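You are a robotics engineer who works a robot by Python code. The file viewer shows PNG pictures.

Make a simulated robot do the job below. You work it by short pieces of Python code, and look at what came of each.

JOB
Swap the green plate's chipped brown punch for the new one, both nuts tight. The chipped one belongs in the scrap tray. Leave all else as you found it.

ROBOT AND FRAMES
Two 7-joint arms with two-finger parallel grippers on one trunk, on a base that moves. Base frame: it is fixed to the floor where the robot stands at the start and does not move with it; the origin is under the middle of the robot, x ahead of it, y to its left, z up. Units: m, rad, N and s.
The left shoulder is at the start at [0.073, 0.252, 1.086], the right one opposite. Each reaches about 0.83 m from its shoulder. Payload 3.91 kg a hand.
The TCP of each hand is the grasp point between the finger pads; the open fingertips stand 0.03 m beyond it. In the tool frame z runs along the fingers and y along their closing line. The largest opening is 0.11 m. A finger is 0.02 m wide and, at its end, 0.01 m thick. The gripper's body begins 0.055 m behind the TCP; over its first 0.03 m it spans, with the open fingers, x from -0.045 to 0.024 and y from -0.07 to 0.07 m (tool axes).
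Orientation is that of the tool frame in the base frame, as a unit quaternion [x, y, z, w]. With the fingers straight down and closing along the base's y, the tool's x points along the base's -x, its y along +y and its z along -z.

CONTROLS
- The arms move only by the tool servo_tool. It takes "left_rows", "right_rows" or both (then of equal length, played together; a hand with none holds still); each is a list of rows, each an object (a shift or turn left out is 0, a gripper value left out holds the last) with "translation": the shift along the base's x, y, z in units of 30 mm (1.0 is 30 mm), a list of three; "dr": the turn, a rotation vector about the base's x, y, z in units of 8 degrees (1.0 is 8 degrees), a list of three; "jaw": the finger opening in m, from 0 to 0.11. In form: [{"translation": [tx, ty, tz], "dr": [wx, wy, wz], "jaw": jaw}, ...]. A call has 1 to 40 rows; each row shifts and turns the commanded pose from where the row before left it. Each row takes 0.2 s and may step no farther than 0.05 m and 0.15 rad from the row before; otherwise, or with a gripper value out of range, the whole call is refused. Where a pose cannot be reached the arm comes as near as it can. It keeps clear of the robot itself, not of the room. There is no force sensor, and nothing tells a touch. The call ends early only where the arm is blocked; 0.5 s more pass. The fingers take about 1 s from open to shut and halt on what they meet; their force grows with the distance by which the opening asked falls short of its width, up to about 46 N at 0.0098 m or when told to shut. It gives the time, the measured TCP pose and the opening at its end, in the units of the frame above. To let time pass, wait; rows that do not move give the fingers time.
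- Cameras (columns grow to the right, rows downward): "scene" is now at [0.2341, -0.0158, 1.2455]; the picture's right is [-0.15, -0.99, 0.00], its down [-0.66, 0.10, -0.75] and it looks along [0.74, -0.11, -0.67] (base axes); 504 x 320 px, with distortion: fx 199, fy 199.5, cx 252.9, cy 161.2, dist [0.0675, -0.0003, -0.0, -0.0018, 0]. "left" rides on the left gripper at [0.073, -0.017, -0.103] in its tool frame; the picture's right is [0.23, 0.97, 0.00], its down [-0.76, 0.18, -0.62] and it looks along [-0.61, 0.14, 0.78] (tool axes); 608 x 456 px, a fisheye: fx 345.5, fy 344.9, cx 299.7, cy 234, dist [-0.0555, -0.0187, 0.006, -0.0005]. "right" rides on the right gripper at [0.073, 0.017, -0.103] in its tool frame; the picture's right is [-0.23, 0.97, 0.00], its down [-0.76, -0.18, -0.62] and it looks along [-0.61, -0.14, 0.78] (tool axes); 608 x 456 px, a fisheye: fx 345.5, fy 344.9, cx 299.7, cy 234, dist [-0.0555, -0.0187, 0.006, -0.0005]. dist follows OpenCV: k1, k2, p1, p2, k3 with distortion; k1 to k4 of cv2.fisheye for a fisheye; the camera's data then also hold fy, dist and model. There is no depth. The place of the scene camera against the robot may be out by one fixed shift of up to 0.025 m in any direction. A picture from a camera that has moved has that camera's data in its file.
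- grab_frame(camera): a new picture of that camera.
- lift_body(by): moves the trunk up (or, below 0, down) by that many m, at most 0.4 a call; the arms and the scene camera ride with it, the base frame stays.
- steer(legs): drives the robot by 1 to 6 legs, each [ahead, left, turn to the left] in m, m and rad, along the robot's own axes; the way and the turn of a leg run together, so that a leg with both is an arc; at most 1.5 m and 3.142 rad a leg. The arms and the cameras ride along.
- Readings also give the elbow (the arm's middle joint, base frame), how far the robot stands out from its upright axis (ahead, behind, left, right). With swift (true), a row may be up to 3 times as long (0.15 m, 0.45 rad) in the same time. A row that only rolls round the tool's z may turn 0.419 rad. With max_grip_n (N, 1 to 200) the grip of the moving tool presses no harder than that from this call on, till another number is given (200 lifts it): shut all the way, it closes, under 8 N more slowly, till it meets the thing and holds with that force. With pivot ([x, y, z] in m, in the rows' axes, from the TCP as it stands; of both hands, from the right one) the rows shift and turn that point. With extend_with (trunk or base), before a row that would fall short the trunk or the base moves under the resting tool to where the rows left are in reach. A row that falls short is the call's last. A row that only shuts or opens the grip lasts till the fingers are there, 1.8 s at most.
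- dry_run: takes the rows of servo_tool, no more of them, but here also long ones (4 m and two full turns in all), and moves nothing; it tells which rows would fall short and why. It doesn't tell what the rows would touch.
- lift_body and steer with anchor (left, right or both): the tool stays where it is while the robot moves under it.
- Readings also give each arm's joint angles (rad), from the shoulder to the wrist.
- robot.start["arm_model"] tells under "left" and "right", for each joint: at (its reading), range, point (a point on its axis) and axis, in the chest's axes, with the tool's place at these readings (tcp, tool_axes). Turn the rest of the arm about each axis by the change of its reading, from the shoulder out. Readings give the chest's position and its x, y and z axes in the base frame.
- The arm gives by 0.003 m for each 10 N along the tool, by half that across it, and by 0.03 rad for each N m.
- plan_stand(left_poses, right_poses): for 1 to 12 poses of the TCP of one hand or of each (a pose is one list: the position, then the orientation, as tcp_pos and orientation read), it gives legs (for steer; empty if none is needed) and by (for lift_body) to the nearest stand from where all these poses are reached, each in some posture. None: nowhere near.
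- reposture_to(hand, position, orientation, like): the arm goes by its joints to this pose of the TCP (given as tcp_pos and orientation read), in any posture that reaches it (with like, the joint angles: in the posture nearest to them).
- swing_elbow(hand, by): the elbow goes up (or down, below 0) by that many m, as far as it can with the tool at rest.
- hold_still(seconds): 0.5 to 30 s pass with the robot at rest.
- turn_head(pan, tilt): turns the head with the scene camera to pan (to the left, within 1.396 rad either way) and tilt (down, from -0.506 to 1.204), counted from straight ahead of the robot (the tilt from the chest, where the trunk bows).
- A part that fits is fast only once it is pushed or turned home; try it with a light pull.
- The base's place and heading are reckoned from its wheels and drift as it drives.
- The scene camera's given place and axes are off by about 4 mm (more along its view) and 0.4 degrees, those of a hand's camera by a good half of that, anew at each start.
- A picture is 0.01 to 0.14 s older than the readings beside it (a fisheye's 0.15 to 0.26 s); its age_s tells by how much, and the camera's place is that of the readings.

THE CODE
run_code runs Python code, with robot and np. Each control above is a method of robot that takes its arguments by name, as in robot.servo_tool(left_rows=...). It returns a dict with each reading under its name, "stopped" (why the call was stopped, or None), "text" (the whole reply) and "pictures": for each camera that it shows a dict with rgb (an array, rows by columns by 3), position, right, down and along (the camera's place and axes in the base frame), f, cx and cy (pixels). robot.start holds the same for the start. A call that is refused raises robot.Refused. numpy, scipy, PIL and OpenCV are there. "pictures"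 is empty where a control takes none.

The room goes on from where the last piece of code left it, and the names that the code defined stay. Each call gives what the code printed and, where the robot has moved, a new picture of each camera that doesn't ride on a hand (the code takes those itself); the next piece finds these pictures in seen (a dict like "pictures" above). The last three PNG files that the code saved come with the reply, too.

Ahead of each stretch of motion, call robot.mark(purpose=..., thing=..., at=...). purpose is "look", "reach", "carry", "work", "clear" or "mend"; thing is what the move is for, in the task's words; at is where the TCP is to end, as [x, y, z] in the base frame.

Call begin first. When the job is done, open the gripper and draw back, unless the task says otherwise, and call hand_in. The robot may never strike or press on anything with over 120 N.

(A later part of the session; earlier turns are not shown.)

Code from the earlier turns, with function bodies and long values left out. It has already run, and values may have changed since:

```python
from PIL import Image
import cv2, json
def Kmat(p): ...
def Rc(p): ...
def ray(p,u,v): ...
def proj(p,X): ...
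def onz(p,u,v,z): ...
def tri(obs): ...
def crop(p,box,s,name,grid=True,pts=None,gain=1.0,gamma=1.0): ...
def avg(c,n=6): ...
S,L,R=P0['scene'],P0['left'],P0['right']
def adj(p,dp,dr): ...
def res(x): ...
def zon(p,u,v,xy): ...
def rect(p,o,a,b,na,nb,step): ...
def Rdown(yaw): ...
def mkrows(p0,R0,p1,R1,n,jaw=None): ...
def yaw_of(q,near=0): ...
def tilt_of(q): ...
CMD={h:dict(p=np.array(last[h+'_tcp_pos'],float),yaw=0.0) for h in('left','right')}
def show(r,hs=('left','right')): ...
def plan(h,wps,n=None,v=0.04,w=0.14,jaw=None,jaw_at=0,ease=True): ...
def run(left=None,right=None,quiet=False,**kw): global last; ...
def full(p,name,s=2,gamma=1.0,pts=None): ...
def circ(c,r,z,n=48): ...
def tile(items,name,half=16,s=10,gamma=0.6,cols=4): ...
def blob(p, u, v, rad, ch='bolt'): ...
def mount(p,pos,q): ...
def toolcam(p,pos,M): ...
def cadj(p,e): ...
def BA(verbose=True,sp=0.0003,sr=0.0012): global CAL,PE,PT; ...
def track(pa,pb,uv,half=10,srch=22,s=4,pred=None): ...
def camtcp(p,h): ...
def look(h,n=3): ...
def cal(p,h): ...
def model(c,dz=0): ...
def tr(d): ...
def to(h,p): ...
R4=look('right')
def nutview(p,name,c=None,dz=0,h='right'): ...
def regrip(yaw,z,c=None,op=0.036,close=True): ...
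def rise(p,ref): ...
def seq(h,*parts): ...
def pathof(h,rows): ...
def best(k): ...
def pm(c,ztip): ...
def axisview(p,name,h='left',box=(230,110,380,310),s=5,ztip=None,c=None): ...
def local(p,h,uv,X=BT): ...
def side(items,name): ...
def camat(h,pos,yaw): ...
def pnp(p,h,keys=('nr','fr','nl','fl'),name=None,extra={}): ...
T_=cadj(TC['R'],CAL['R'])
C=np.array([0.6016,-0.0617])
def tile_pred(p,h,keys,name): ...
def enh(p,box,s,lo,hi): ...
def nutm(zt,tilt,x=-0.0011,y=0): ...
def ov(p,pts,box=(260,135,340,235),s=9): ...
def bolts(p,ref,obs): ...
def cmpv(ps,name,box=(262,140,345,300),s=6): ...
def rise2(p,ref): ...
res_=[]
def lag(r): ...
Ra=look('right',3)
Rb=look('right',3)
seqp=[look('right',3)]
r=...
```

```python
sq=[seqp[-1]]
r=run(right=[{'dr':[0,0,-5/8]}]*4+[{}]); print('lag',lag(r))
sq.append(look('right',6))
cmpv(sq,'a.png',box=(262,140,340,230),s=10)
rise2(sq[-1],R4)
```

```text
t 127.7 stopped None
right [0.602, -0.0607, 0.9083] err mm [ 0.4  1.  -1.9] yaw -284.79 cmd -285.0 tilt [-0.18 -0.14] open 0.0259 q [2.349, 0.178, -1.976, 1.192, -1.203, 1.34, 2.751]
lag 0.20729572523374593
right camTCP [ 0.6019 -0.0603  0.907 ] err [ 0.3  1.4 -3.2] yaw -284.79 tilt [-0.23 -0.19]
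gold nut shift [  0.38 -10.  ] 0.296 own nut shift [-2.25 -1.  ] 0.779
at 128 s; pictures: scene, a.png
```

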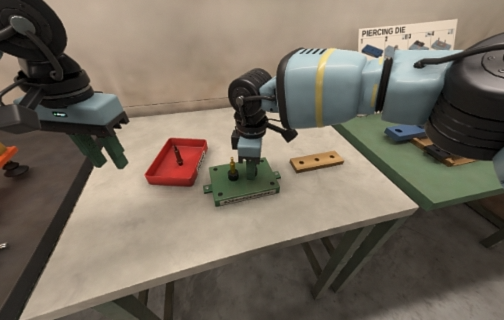

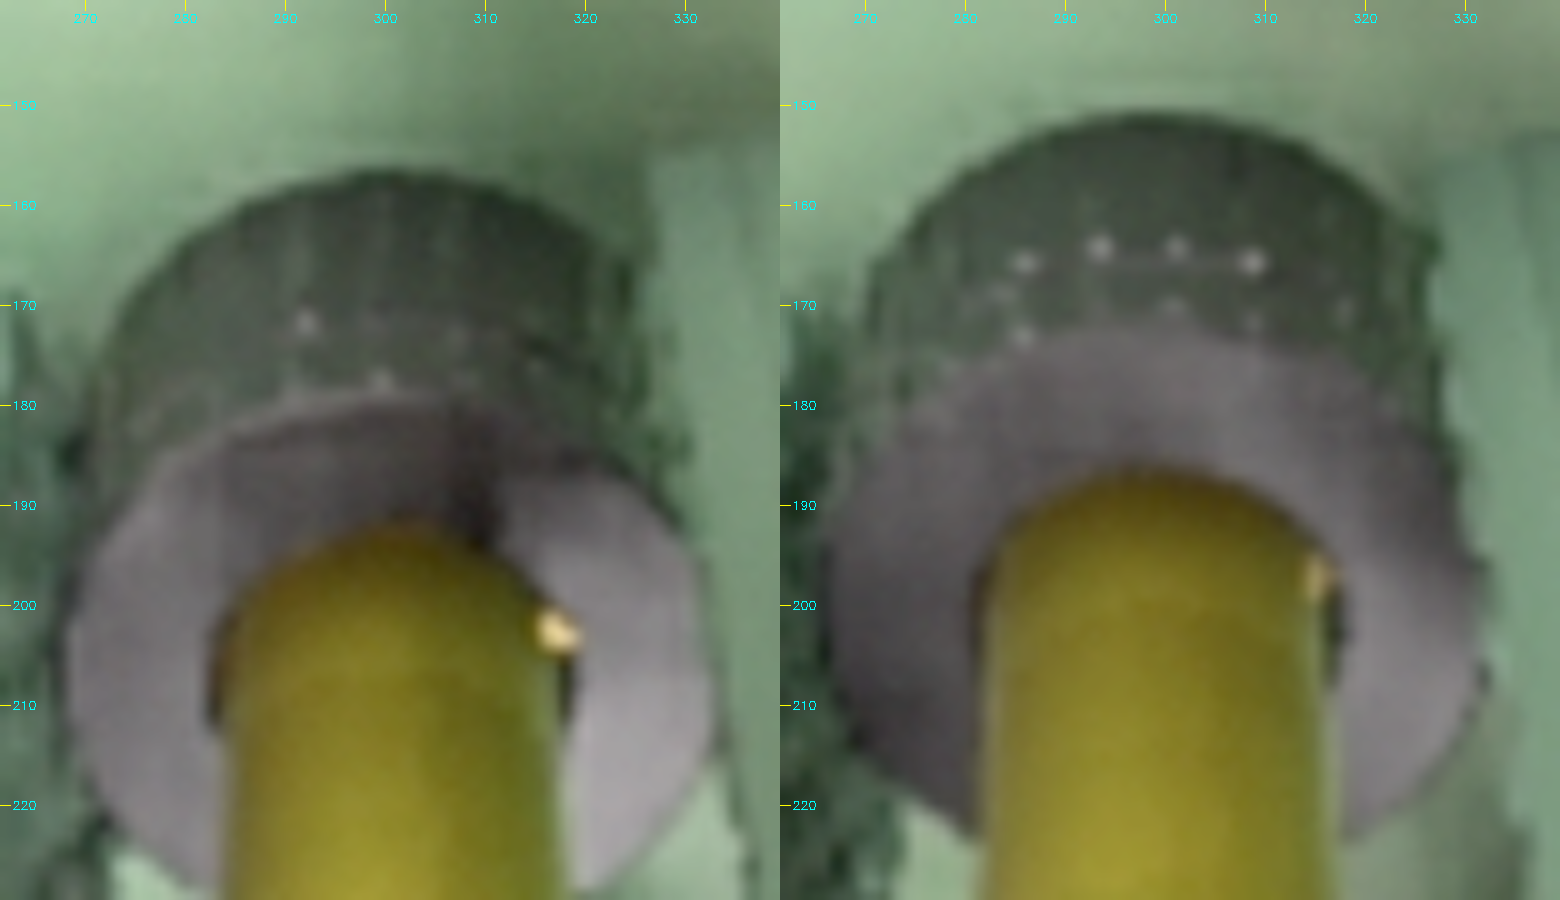

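```python
Gc=C+(PT['gtop'][:2]-PT['btop'][:2]); print(Gc)
robot.mark(purpose='clear',thing="the new punch's nut",at=[*C,0.913])
r=run(right=[{'jaw':0.04},{}],quiet=True)
robot.mark(purpose='reach',thing="the second nut",at=[*Gc,0.911])
rows=seq('right',([(*C,0.9135,-263)],dict(n=3,ease=False)),([(*Gc,0.9125,-263)],dict(v=0.016)))
print(robot.dry_run(right_rows=rows+[{'dr':[0,0,-7/8]}]*4)['text'])
r=run(right=rows+[{},{}])
R34=look('right',4)
crop(R34,(200,40,400,310),4,'a.png',gamma=0.6,pts=proj(T_,nutm(0.0145,0,x=0)))
```

```text
[ 0.59571158 -0.01231487]
every row is in reach
t 131.0 stopped None
right [0.5968, -0.0133, 0.9112] err mm [ 1.1 -1.  -1.3] yaw -262.78 cmd -263.0 tilt [-0.24 -0.1 ] open 0.04 q [2.316, 0.07, -1.918, 1.105, -1.227, 1.382, 2.409]
right camTCP [ 0.5966 -0.0153  0.9111] err [ 0.9 -3.  -1.4] yaw -262.79 tilt [-0.18 -0.25]
at 131 s; pictures: scene, a.png
```

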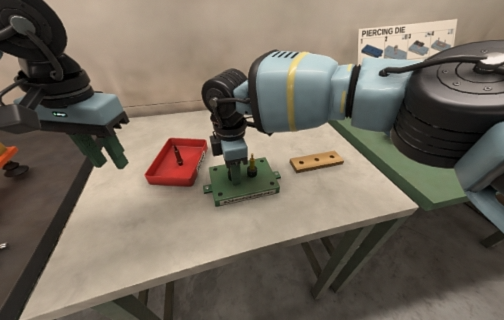

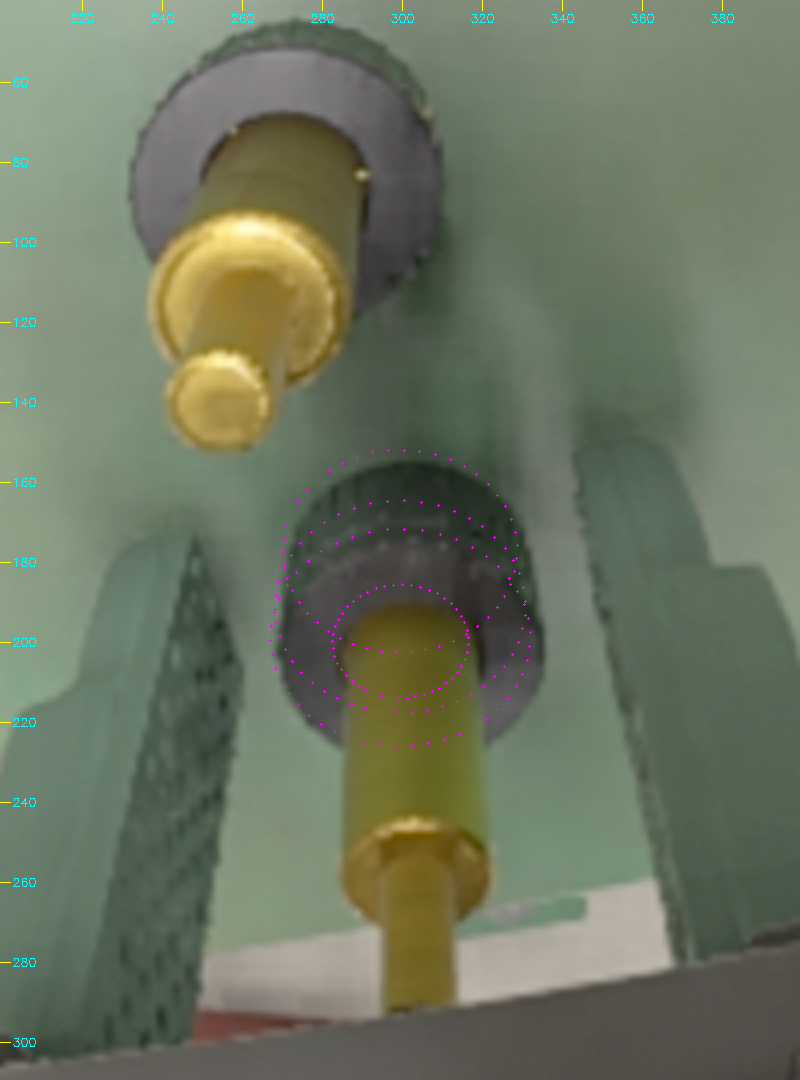

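```python
r=run(right=[{'translation':tr([-0.0003,0.0008,-0.0008]),'jaw':0.03},{'jaw':0.0},{},{}])
g0=look('right',6)
robot.mark(purpose='work',thing="the second nut, checked tight",at=CMD['right']['p'].tolist())
r=run(right=[{'dr':[0,0,-3.5/8]}]*2+[{}]); print('lag',lag(r))
g1=look('right',6)
r=run(right=[{'dr':[0,0,-5.2/8]}]*3+[{}]); print('lag',lag(r))
g2=look('right',6)
cmpv([g0,g1,g2],'a.png',box=(262,140,340,230),s=8)
```

```text
t 132.1 stopped None
right [0.5961, -0.0124, 0.9102] err mm [ 0.7 -0.9 -1.5] yaw -262.78 cmd -263.0 tilt [-0.31 -0.18] open 0.0256 q [2.314, 0.063, -1.918, 1.098, -1.225, 1.388, 2.407]
right camTCP [ 0.596  -0.0129  0.9105] err [ 0.6 -1.4 -1.2] yaw -262.73 tilt [-0.3 -0.4]
t 132.8 stopped None
right [0.5959, -0.0124, 0.9102] err mm [ 0.5 -0.9 -1.5] yaw -269.35 cmd -270.0 tilt [-0.16 -0.33] open 0.0256 q [2.32, 0.063, -1.927, 1.103, -1.22, 1.379, 2.524]
lag 0.648781089058991
right camTCP [ 0.5957 -0.0135  0.9103] err [ 0.3 -2.  -1.4] yaw -269.34 tilt [-0.12 -0.35]
t 133.8 stopped None
right [0.5964, -0.0116, 0.911] err mm [ 1.  -0.1 -0.7] yaw -284.7 cmd -285.6 tilt [-0.02 -0.16] open 0.0254 q [2.33, 0.058, -1.944, 1.105, -1.203, 1.363, 2.793]
lag 0.8978037869012218
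right camTCP [ 0.5962 -0.0115  0.9098] err [ 0.7 -0.  -1.9] yaw -284.63 tilt [ 0.01 -0.24]
at 134 s; pictures: scene, a.png
```

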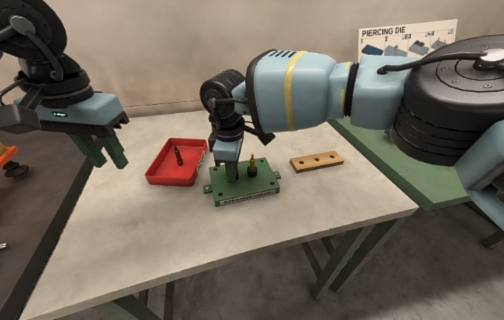

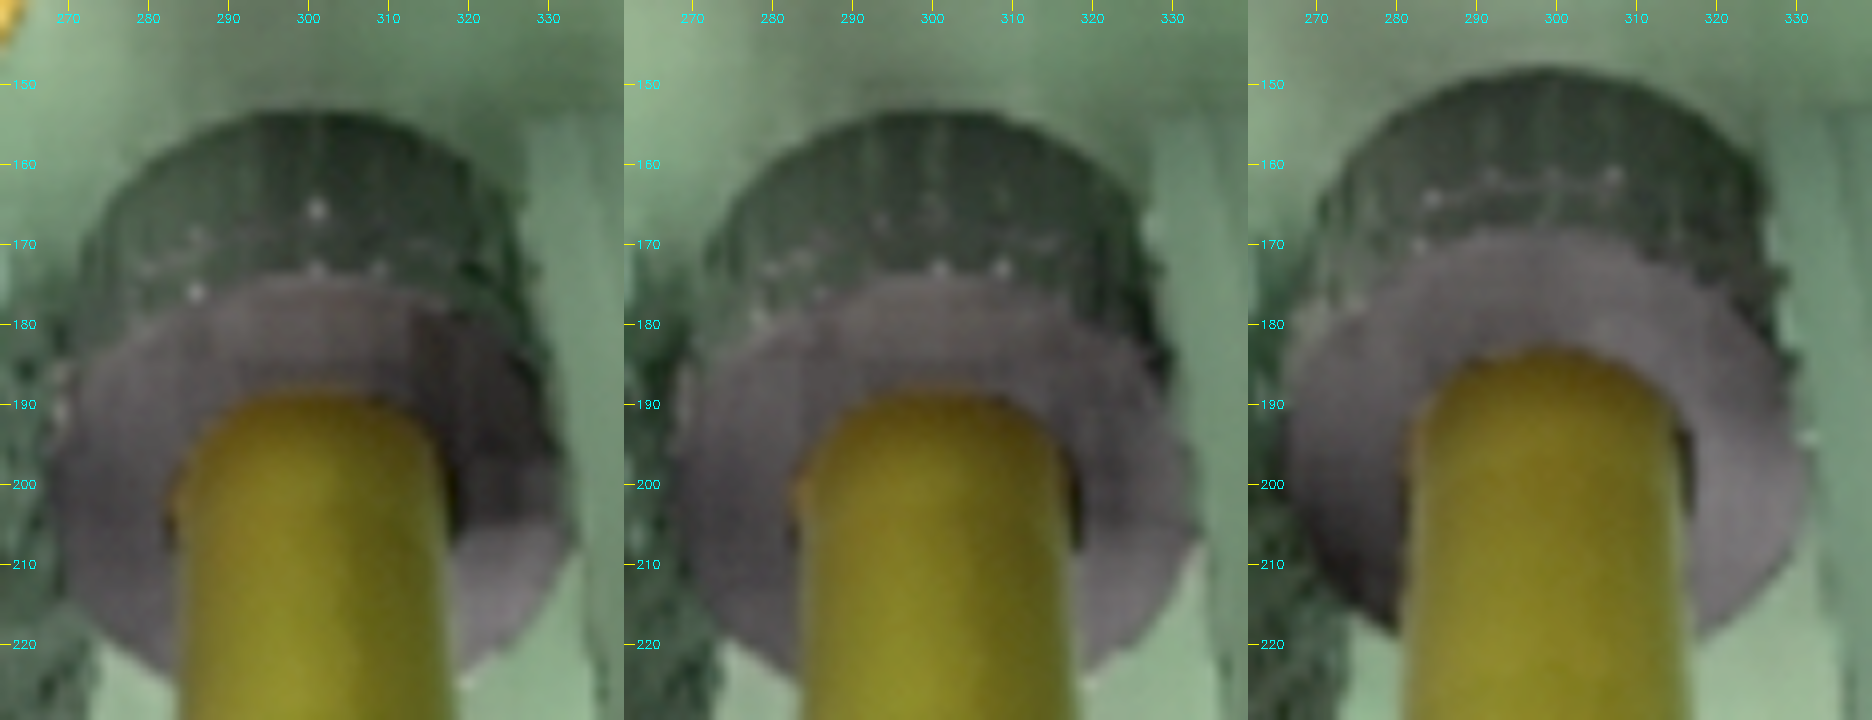

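```python
r=run(right=[{'dr':[0,0,-4/8]}]*2+[{}]); print('lag',lag(r))
g3=look('right',6)
cmpv([g2,g3],'a.png',box=(262,140,340,230),s=10)
```

```text
t 134.5 stopped None
right [0.5966, -0.0115, 0.9109] err mm [ 1.2  0.  -0.8] yaw -292.59 cmd -293.6 tilt [ 0.16 -0.03] open 0.0252 q [2.361, 0.049, -1.984, 1.107, -1.157, 1.342, 2.922]
lag 1.0119570803522777
right camTCP [ 0.5961 -0.0117  0.9108] err [ 0.7 -0.2 -0.9] yaw -292.58 tilt [ 0.06 -0.16]
at 135 s; pictures: scene, a.png
```

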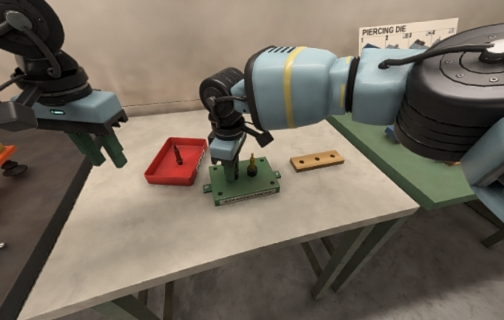

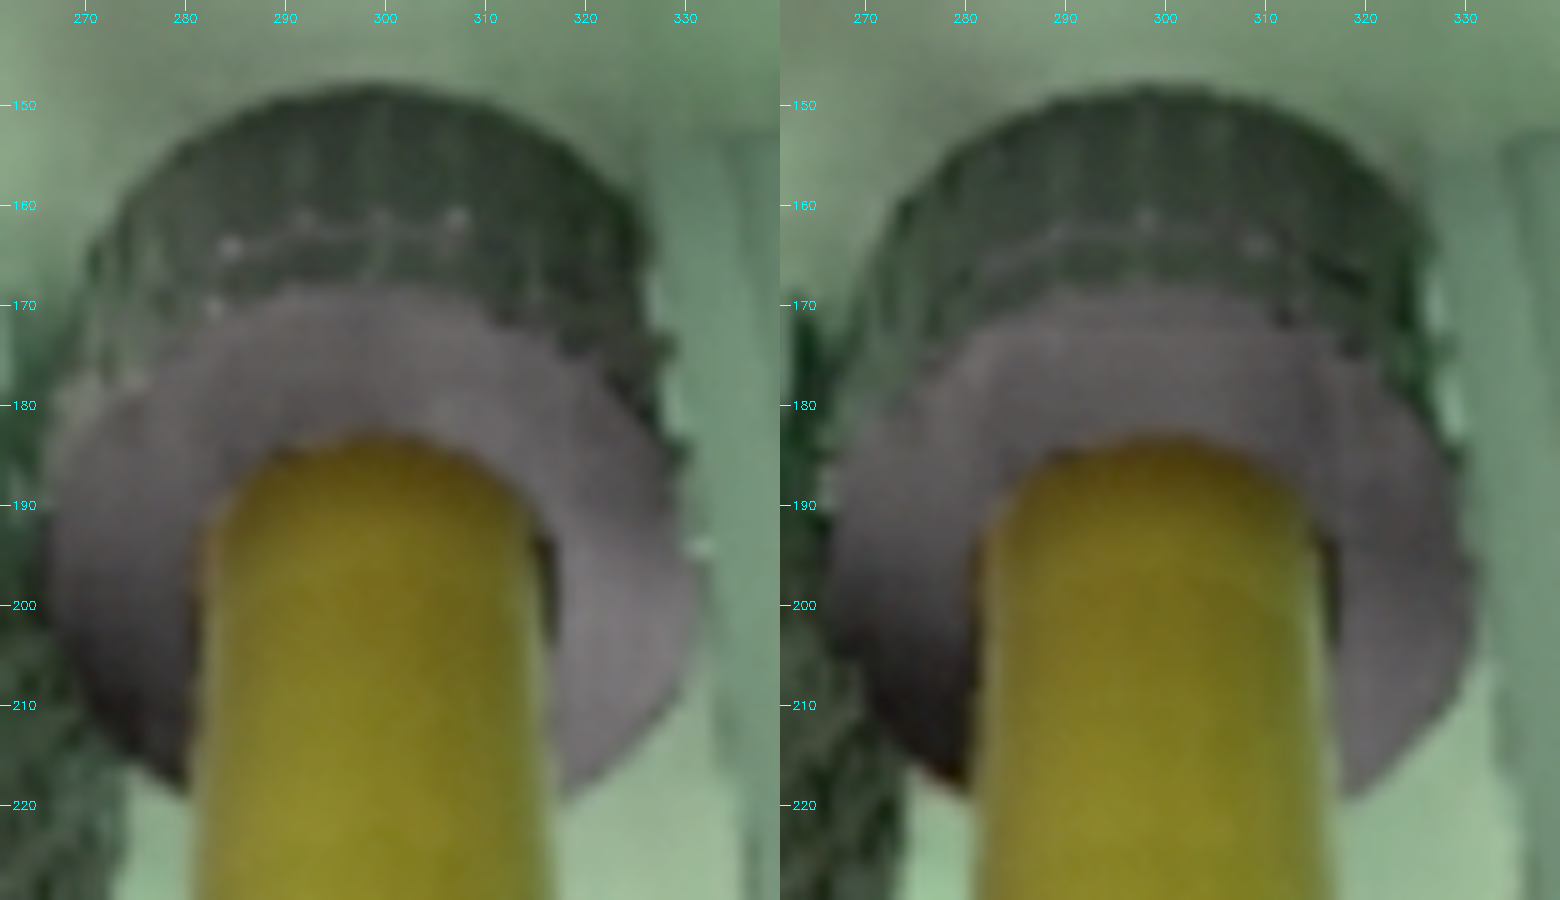

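```python
def fitnut(p):
    # centre of the nut in the tool frame from its lower near edge and its sides
    g=cv2.GaussianBlur(p['rgb'][...,1].astype(np.float32),(0,0),0.6)
    from scipy.ndimage import map_coordinates as mc
    t=np.radians(np.linspace(-70,45,60)); best_=None
    for x in np.arange(-0.005,0.005,0.0001):
        for y in np.arange(-0.0015,0.0015,0.0001):
            def s(r): 
                uv=proj(T_,np.c_[x+r*np.cos(t),y+r*np.sin(t),np.full(len(t),0.0325)]); return mc(g,[uv[:,1],uv[:,0]],order=1).mean()
            v=s(0.0137)-s(0.0127)
            if best_ is None or v>best_[0]: best_=(v,x,y)
    _,x,y=best_
    a=np.radians(np.arange(-60,36,0.5)); zz=np.linspace(0.022,0.0305,12)
    A,Z=np.meshgrid(a,zz); uv=proj(T_,np.c_[x+0.0131*np.cos(A.ravel()),y+0.0131*np.sin(A.ravel()),Z.ravel()])
    I=mc(p['rgb'].astype(float).mean(2),[uv[:,1],uv[:,0]],order=3).reshape(A.shape).mean(0)
    from scipy.ndimage import gaussian_filter1d as gf
    I=(I-gf(I,14))*np.hanning(len(a))
    sp={n:(I*np.exp(-1j*n*a)).sum() for n in range(16,32)}
    n=max(sp,key=lambda k:abs(sp[k]))
    return round(x*1000,1),round(y*1000,1),n,round(abs(sp[24]),1),round(-np.degrees(np.angle(sp[24]))/24,1)
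for nm,p in [(f's{i}',q) for i,q in enumerate(seqp)]+[('s6',sq[-1]),('g0',g0),('g1',g1),('g2',g2),('g3',g3)]:
    print(nm,round(np.degrees(yaw_of(p['Rt'].as_quat(),-2.2)),1),fitnut(p))
```

```text
s0 35.4 (np.float64(-0.3), np.float64(-0.2), 24, np.float64(67.0), np.float64(-4.0))
s1 -24.7 (np.float64(-0.3), np.float64(-0.2), 23, np.float64(55.4), np.float64(-3.9))
s2 -84.8 (np.float64(-0.4), np.float64(-0.5), 26, np.float64(82.1), np.float64(-3.3))
s3 -145.0 (np.float64(-0.3), np.float64(-0.2), 24, np.float64(72.0), np.float64(-4.2))
s4 -204.8 (np.float64(-0.3), np.float64(-0.2), 22, np.float64(55.3), np.float64(-3.5))
s5 -264.1 (np.float64(-2.3), np.float64(-0.3), 24, np.float64(71.9), np.float64(-3.6))
s6 -284.8 (np.float64(0.6), np.float64(-0.2), 24, np.float64(36.1), np.float64(2.4))
g0 -262.7 (np.float64(-0.7), np.float64(0.1), 23, np.float64(52.4), np.float64(-1.3))
g1 -269.3 (np.float64(-0.7), np.float64(0.1), 24, np.float64(66.7), np.float64(-1.5))
g2 -284.6 (np.float64(1.8), np.float64(0.0), 24, np.float64(62.3), np.float64(-0.5))
g3 -292.6 (np.float64(1.8), np.float64(0.0), 24, np.float64(62.8), np.float64(-3.6))
at 135 s; pictures: none, as the robot has not moved
```

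```python
robot.mark(purpose='clear',thing="the second nut",at=[*Gc,0.913])
r=run(right=[{'jaw':0.04},{}],quiet=True)
robot.mark(purpose='reach',thing="the new punch's nut",at=[*C,0.911])
rows=seq('right',([(*Gc,0.9135,-261)],dict(n=4,ease=False)),([(*C,0.9120,-261)],dict(v=0.016)))
r=run(right=rows+[{'jaw':0.032},{'jaw':0.0},{},{}])
h0=look('right',6); print(fitnut(h0))
robot.mark(purpose='work',thing="the new punch's nut, checked tight",at=[*C,0.911])
r=run(right=[{'dr':[0,0,-4/8]}]*2+[{}]); print('lag',lag(r))
h1=look('right',6); print(fitnut(h1))
cmpv([h0,h1],'a.png',box=(262,140,340,230),s=10)
```

```text
t 138.6 stopped None
right [0.6016, -0.0625, 0.9084] err mm [ 0.  -0.8 -3.6] yaw -260.92 cmd -261.0 tilt [-0.07 -0.09] open 0.0253 q [2.342, 0.192, -1.943, 1.201, -1.23, 1.361, 2.342]
right camTCP [ 0.6007 -0.0624  0.9078] err [-0.9 -0.7 -4.2] yaw -260.88 tilt [-0.13 -0.13]
(np.float64(-1.1), np.float64(-0.2), 25, np.float64(33.8), np.float64(-0.1))
t 139.4 stopped None
right [0.6018, -0.0618, 0.9083] err mm [ 0.2 -0.1 -3.7] yaw -267.57 cmd -269.0 tilt [-0.08 -0.08] open 0.0253 q [2.346, 0.187, -1.95, 1.197, -1.223, 1.36, 2.457]
lag 1.4309137366390432
right camTCP [ 0.6013 -0.0623  0.9087] err [-0.3 -0.6 -3.3] yaw -267.56 tilt [-0.17 -0.23]
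(np.float64(-0.2), np.float64(-0.3), 24, np.float64(53.4), np.float64(-6.4))
at 139 s; pictures: scene, a.png
```

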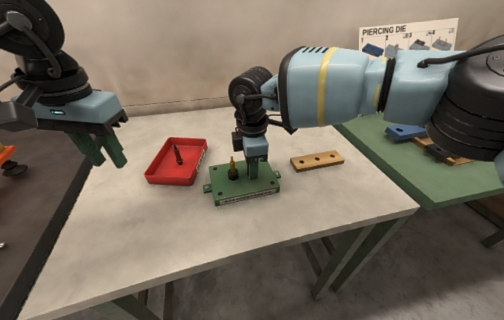

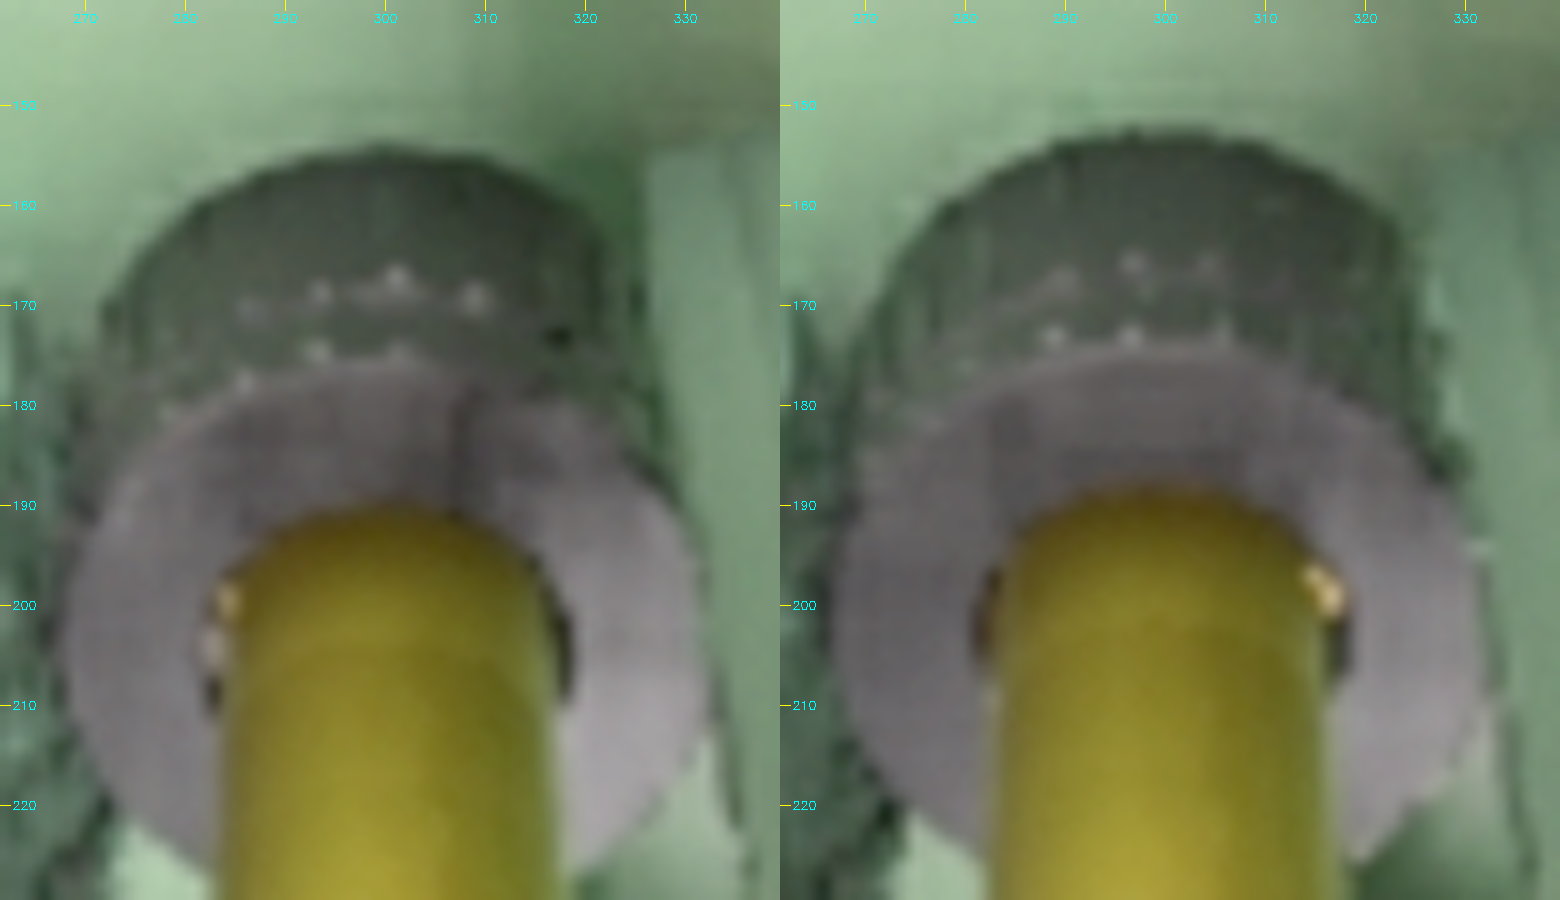

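```python
robot.mark(purpose='clear',thing="the new punch's nut",at=[0.54,-0.21,1.05])
r=run(right=[{'jaw':0.042},{}],quiet=True)
rows=plan('right',[(*C,0.985,-269),(0.59,-0.10,1.025,-265),(0.54,-0.21,1.05,-255)],v=0.036)
pp=pathof('right',rows); print(pp.round(3))
print(robot.dry_run(right_rows=rows)['text'])
r=run(right=rows+[{},{},{}])
Rf=look('right',4); Lf=look('left',4); Sf=avg('scene')
full(Rf,'a.png',gamma=0.8); full(Lf,'b.png',gamma=0.8)
Image.fromarray(np.vstack([cv2.resize(p['rgb'][120:245,130:360],None,fx=5,fy=5,interpolation=cv2.INTER_CUBIC) for p in(S,Sf)])).save('c.png')
```

```text
[[ 0.602 -0.062  0.927]
 [ 0.602 -0.062  0.958]
 [ 0.602 -0.062  0.988]
 [ 0.595 -0.083  1.015]
 [ 0.586 -0.11   1.029]
 [ 0.575 -0.138  1.039]
 [ 0.561 -0.167  1.046]
 [ 0.547 -0.196  1.05 ]
 [ 0.54  -0.21   1.05 ]]
every row is in reach
t 142.7 stopped None
right [0.5409, -0.2084, 1.0469] err mm [ 0.9  1.6 -3.1] yaw -254.79 cmd -255.0 tilt [-0.02  0.16] open 0.0423 q [2.62, 0.644, -1.868, 1.581, -1.166, 1.593, 2.187]
right camTCP [ 0.5406 -0.21    1.0475] err [ 0.6 -0.  -2.5] yaw -254.88 tilt [-0.02  0.02]
left camTCP [0.5588 0.2109 1.0173] err [-1.2  0.9 -2.7] yaw -14.96 tilt [0.11 0.03]
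at 143 s; pictures: scene, a.png, b.png, c.png
```

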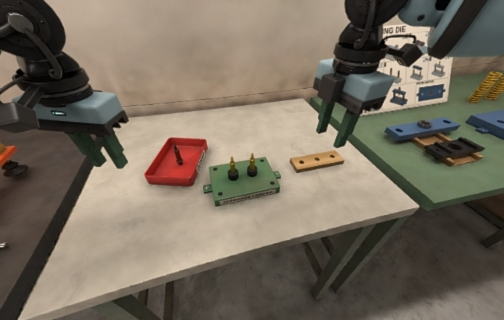

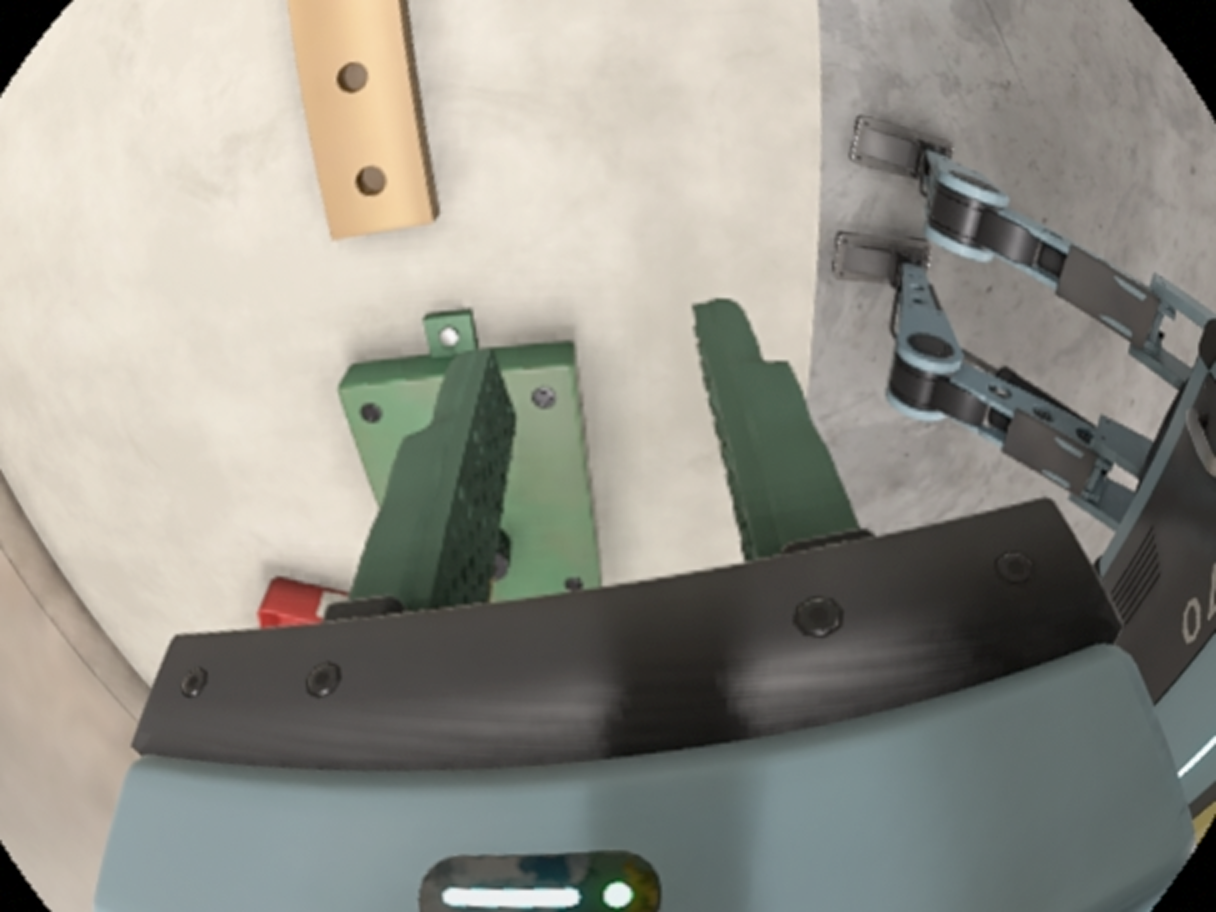

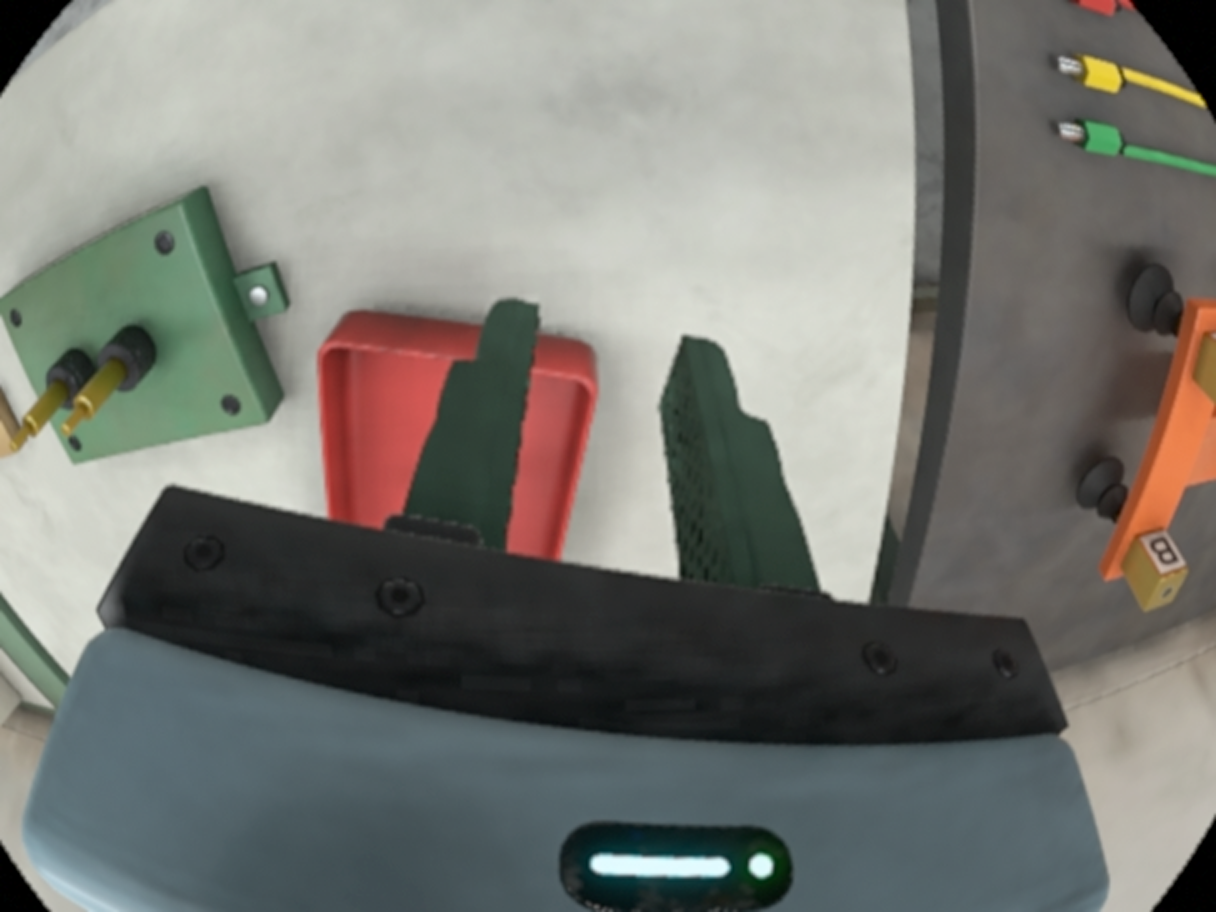

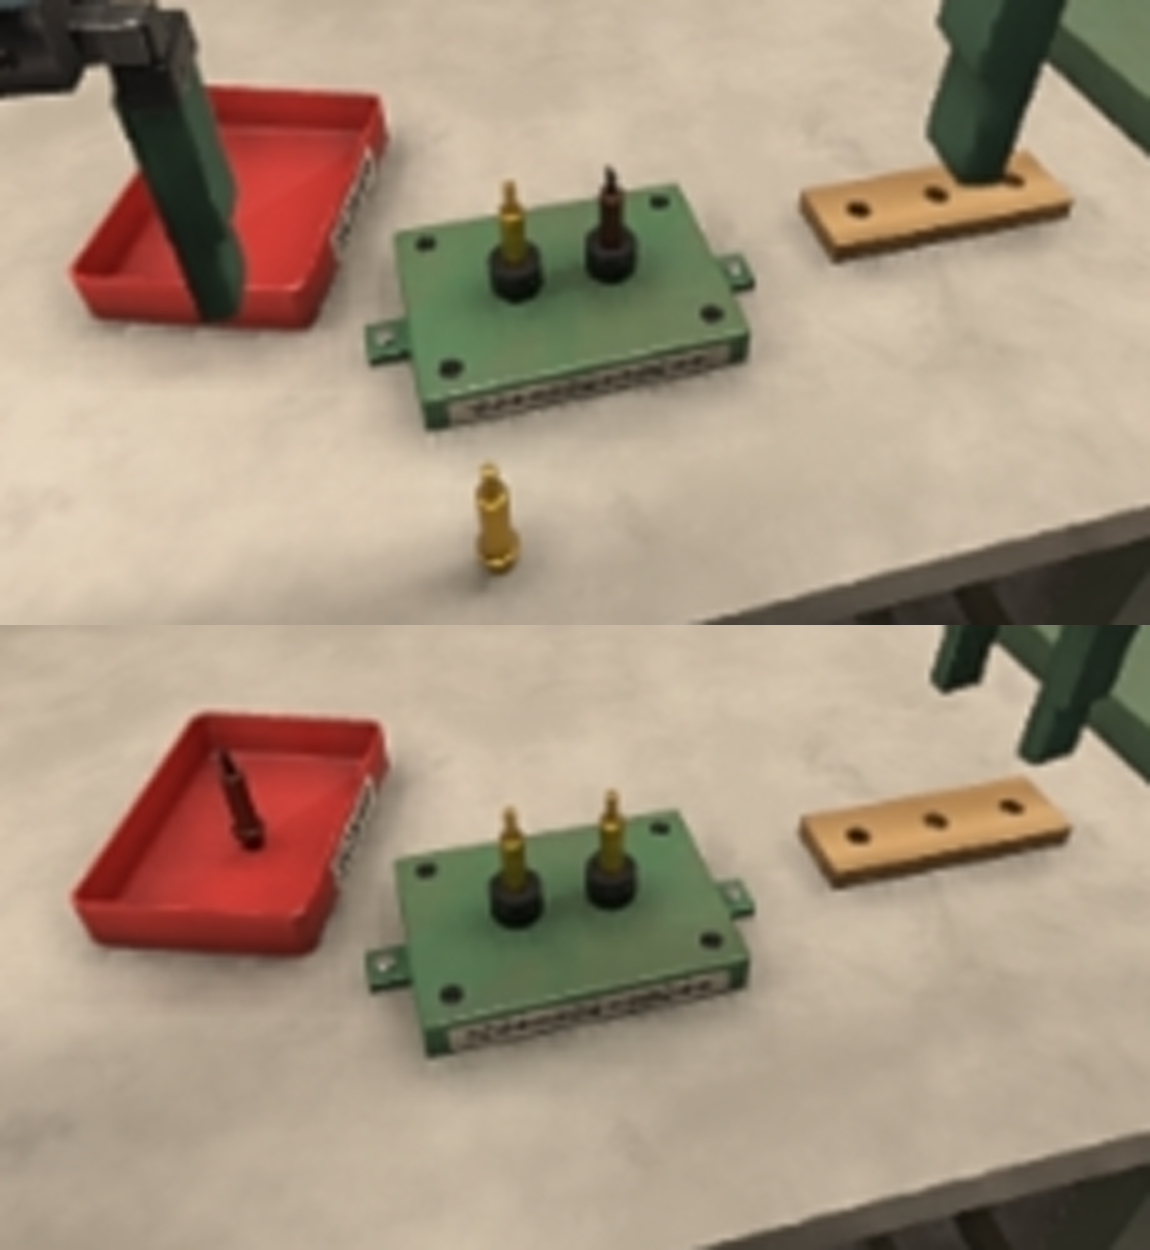

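Request:
hand_in()

```text
Handed in.
```

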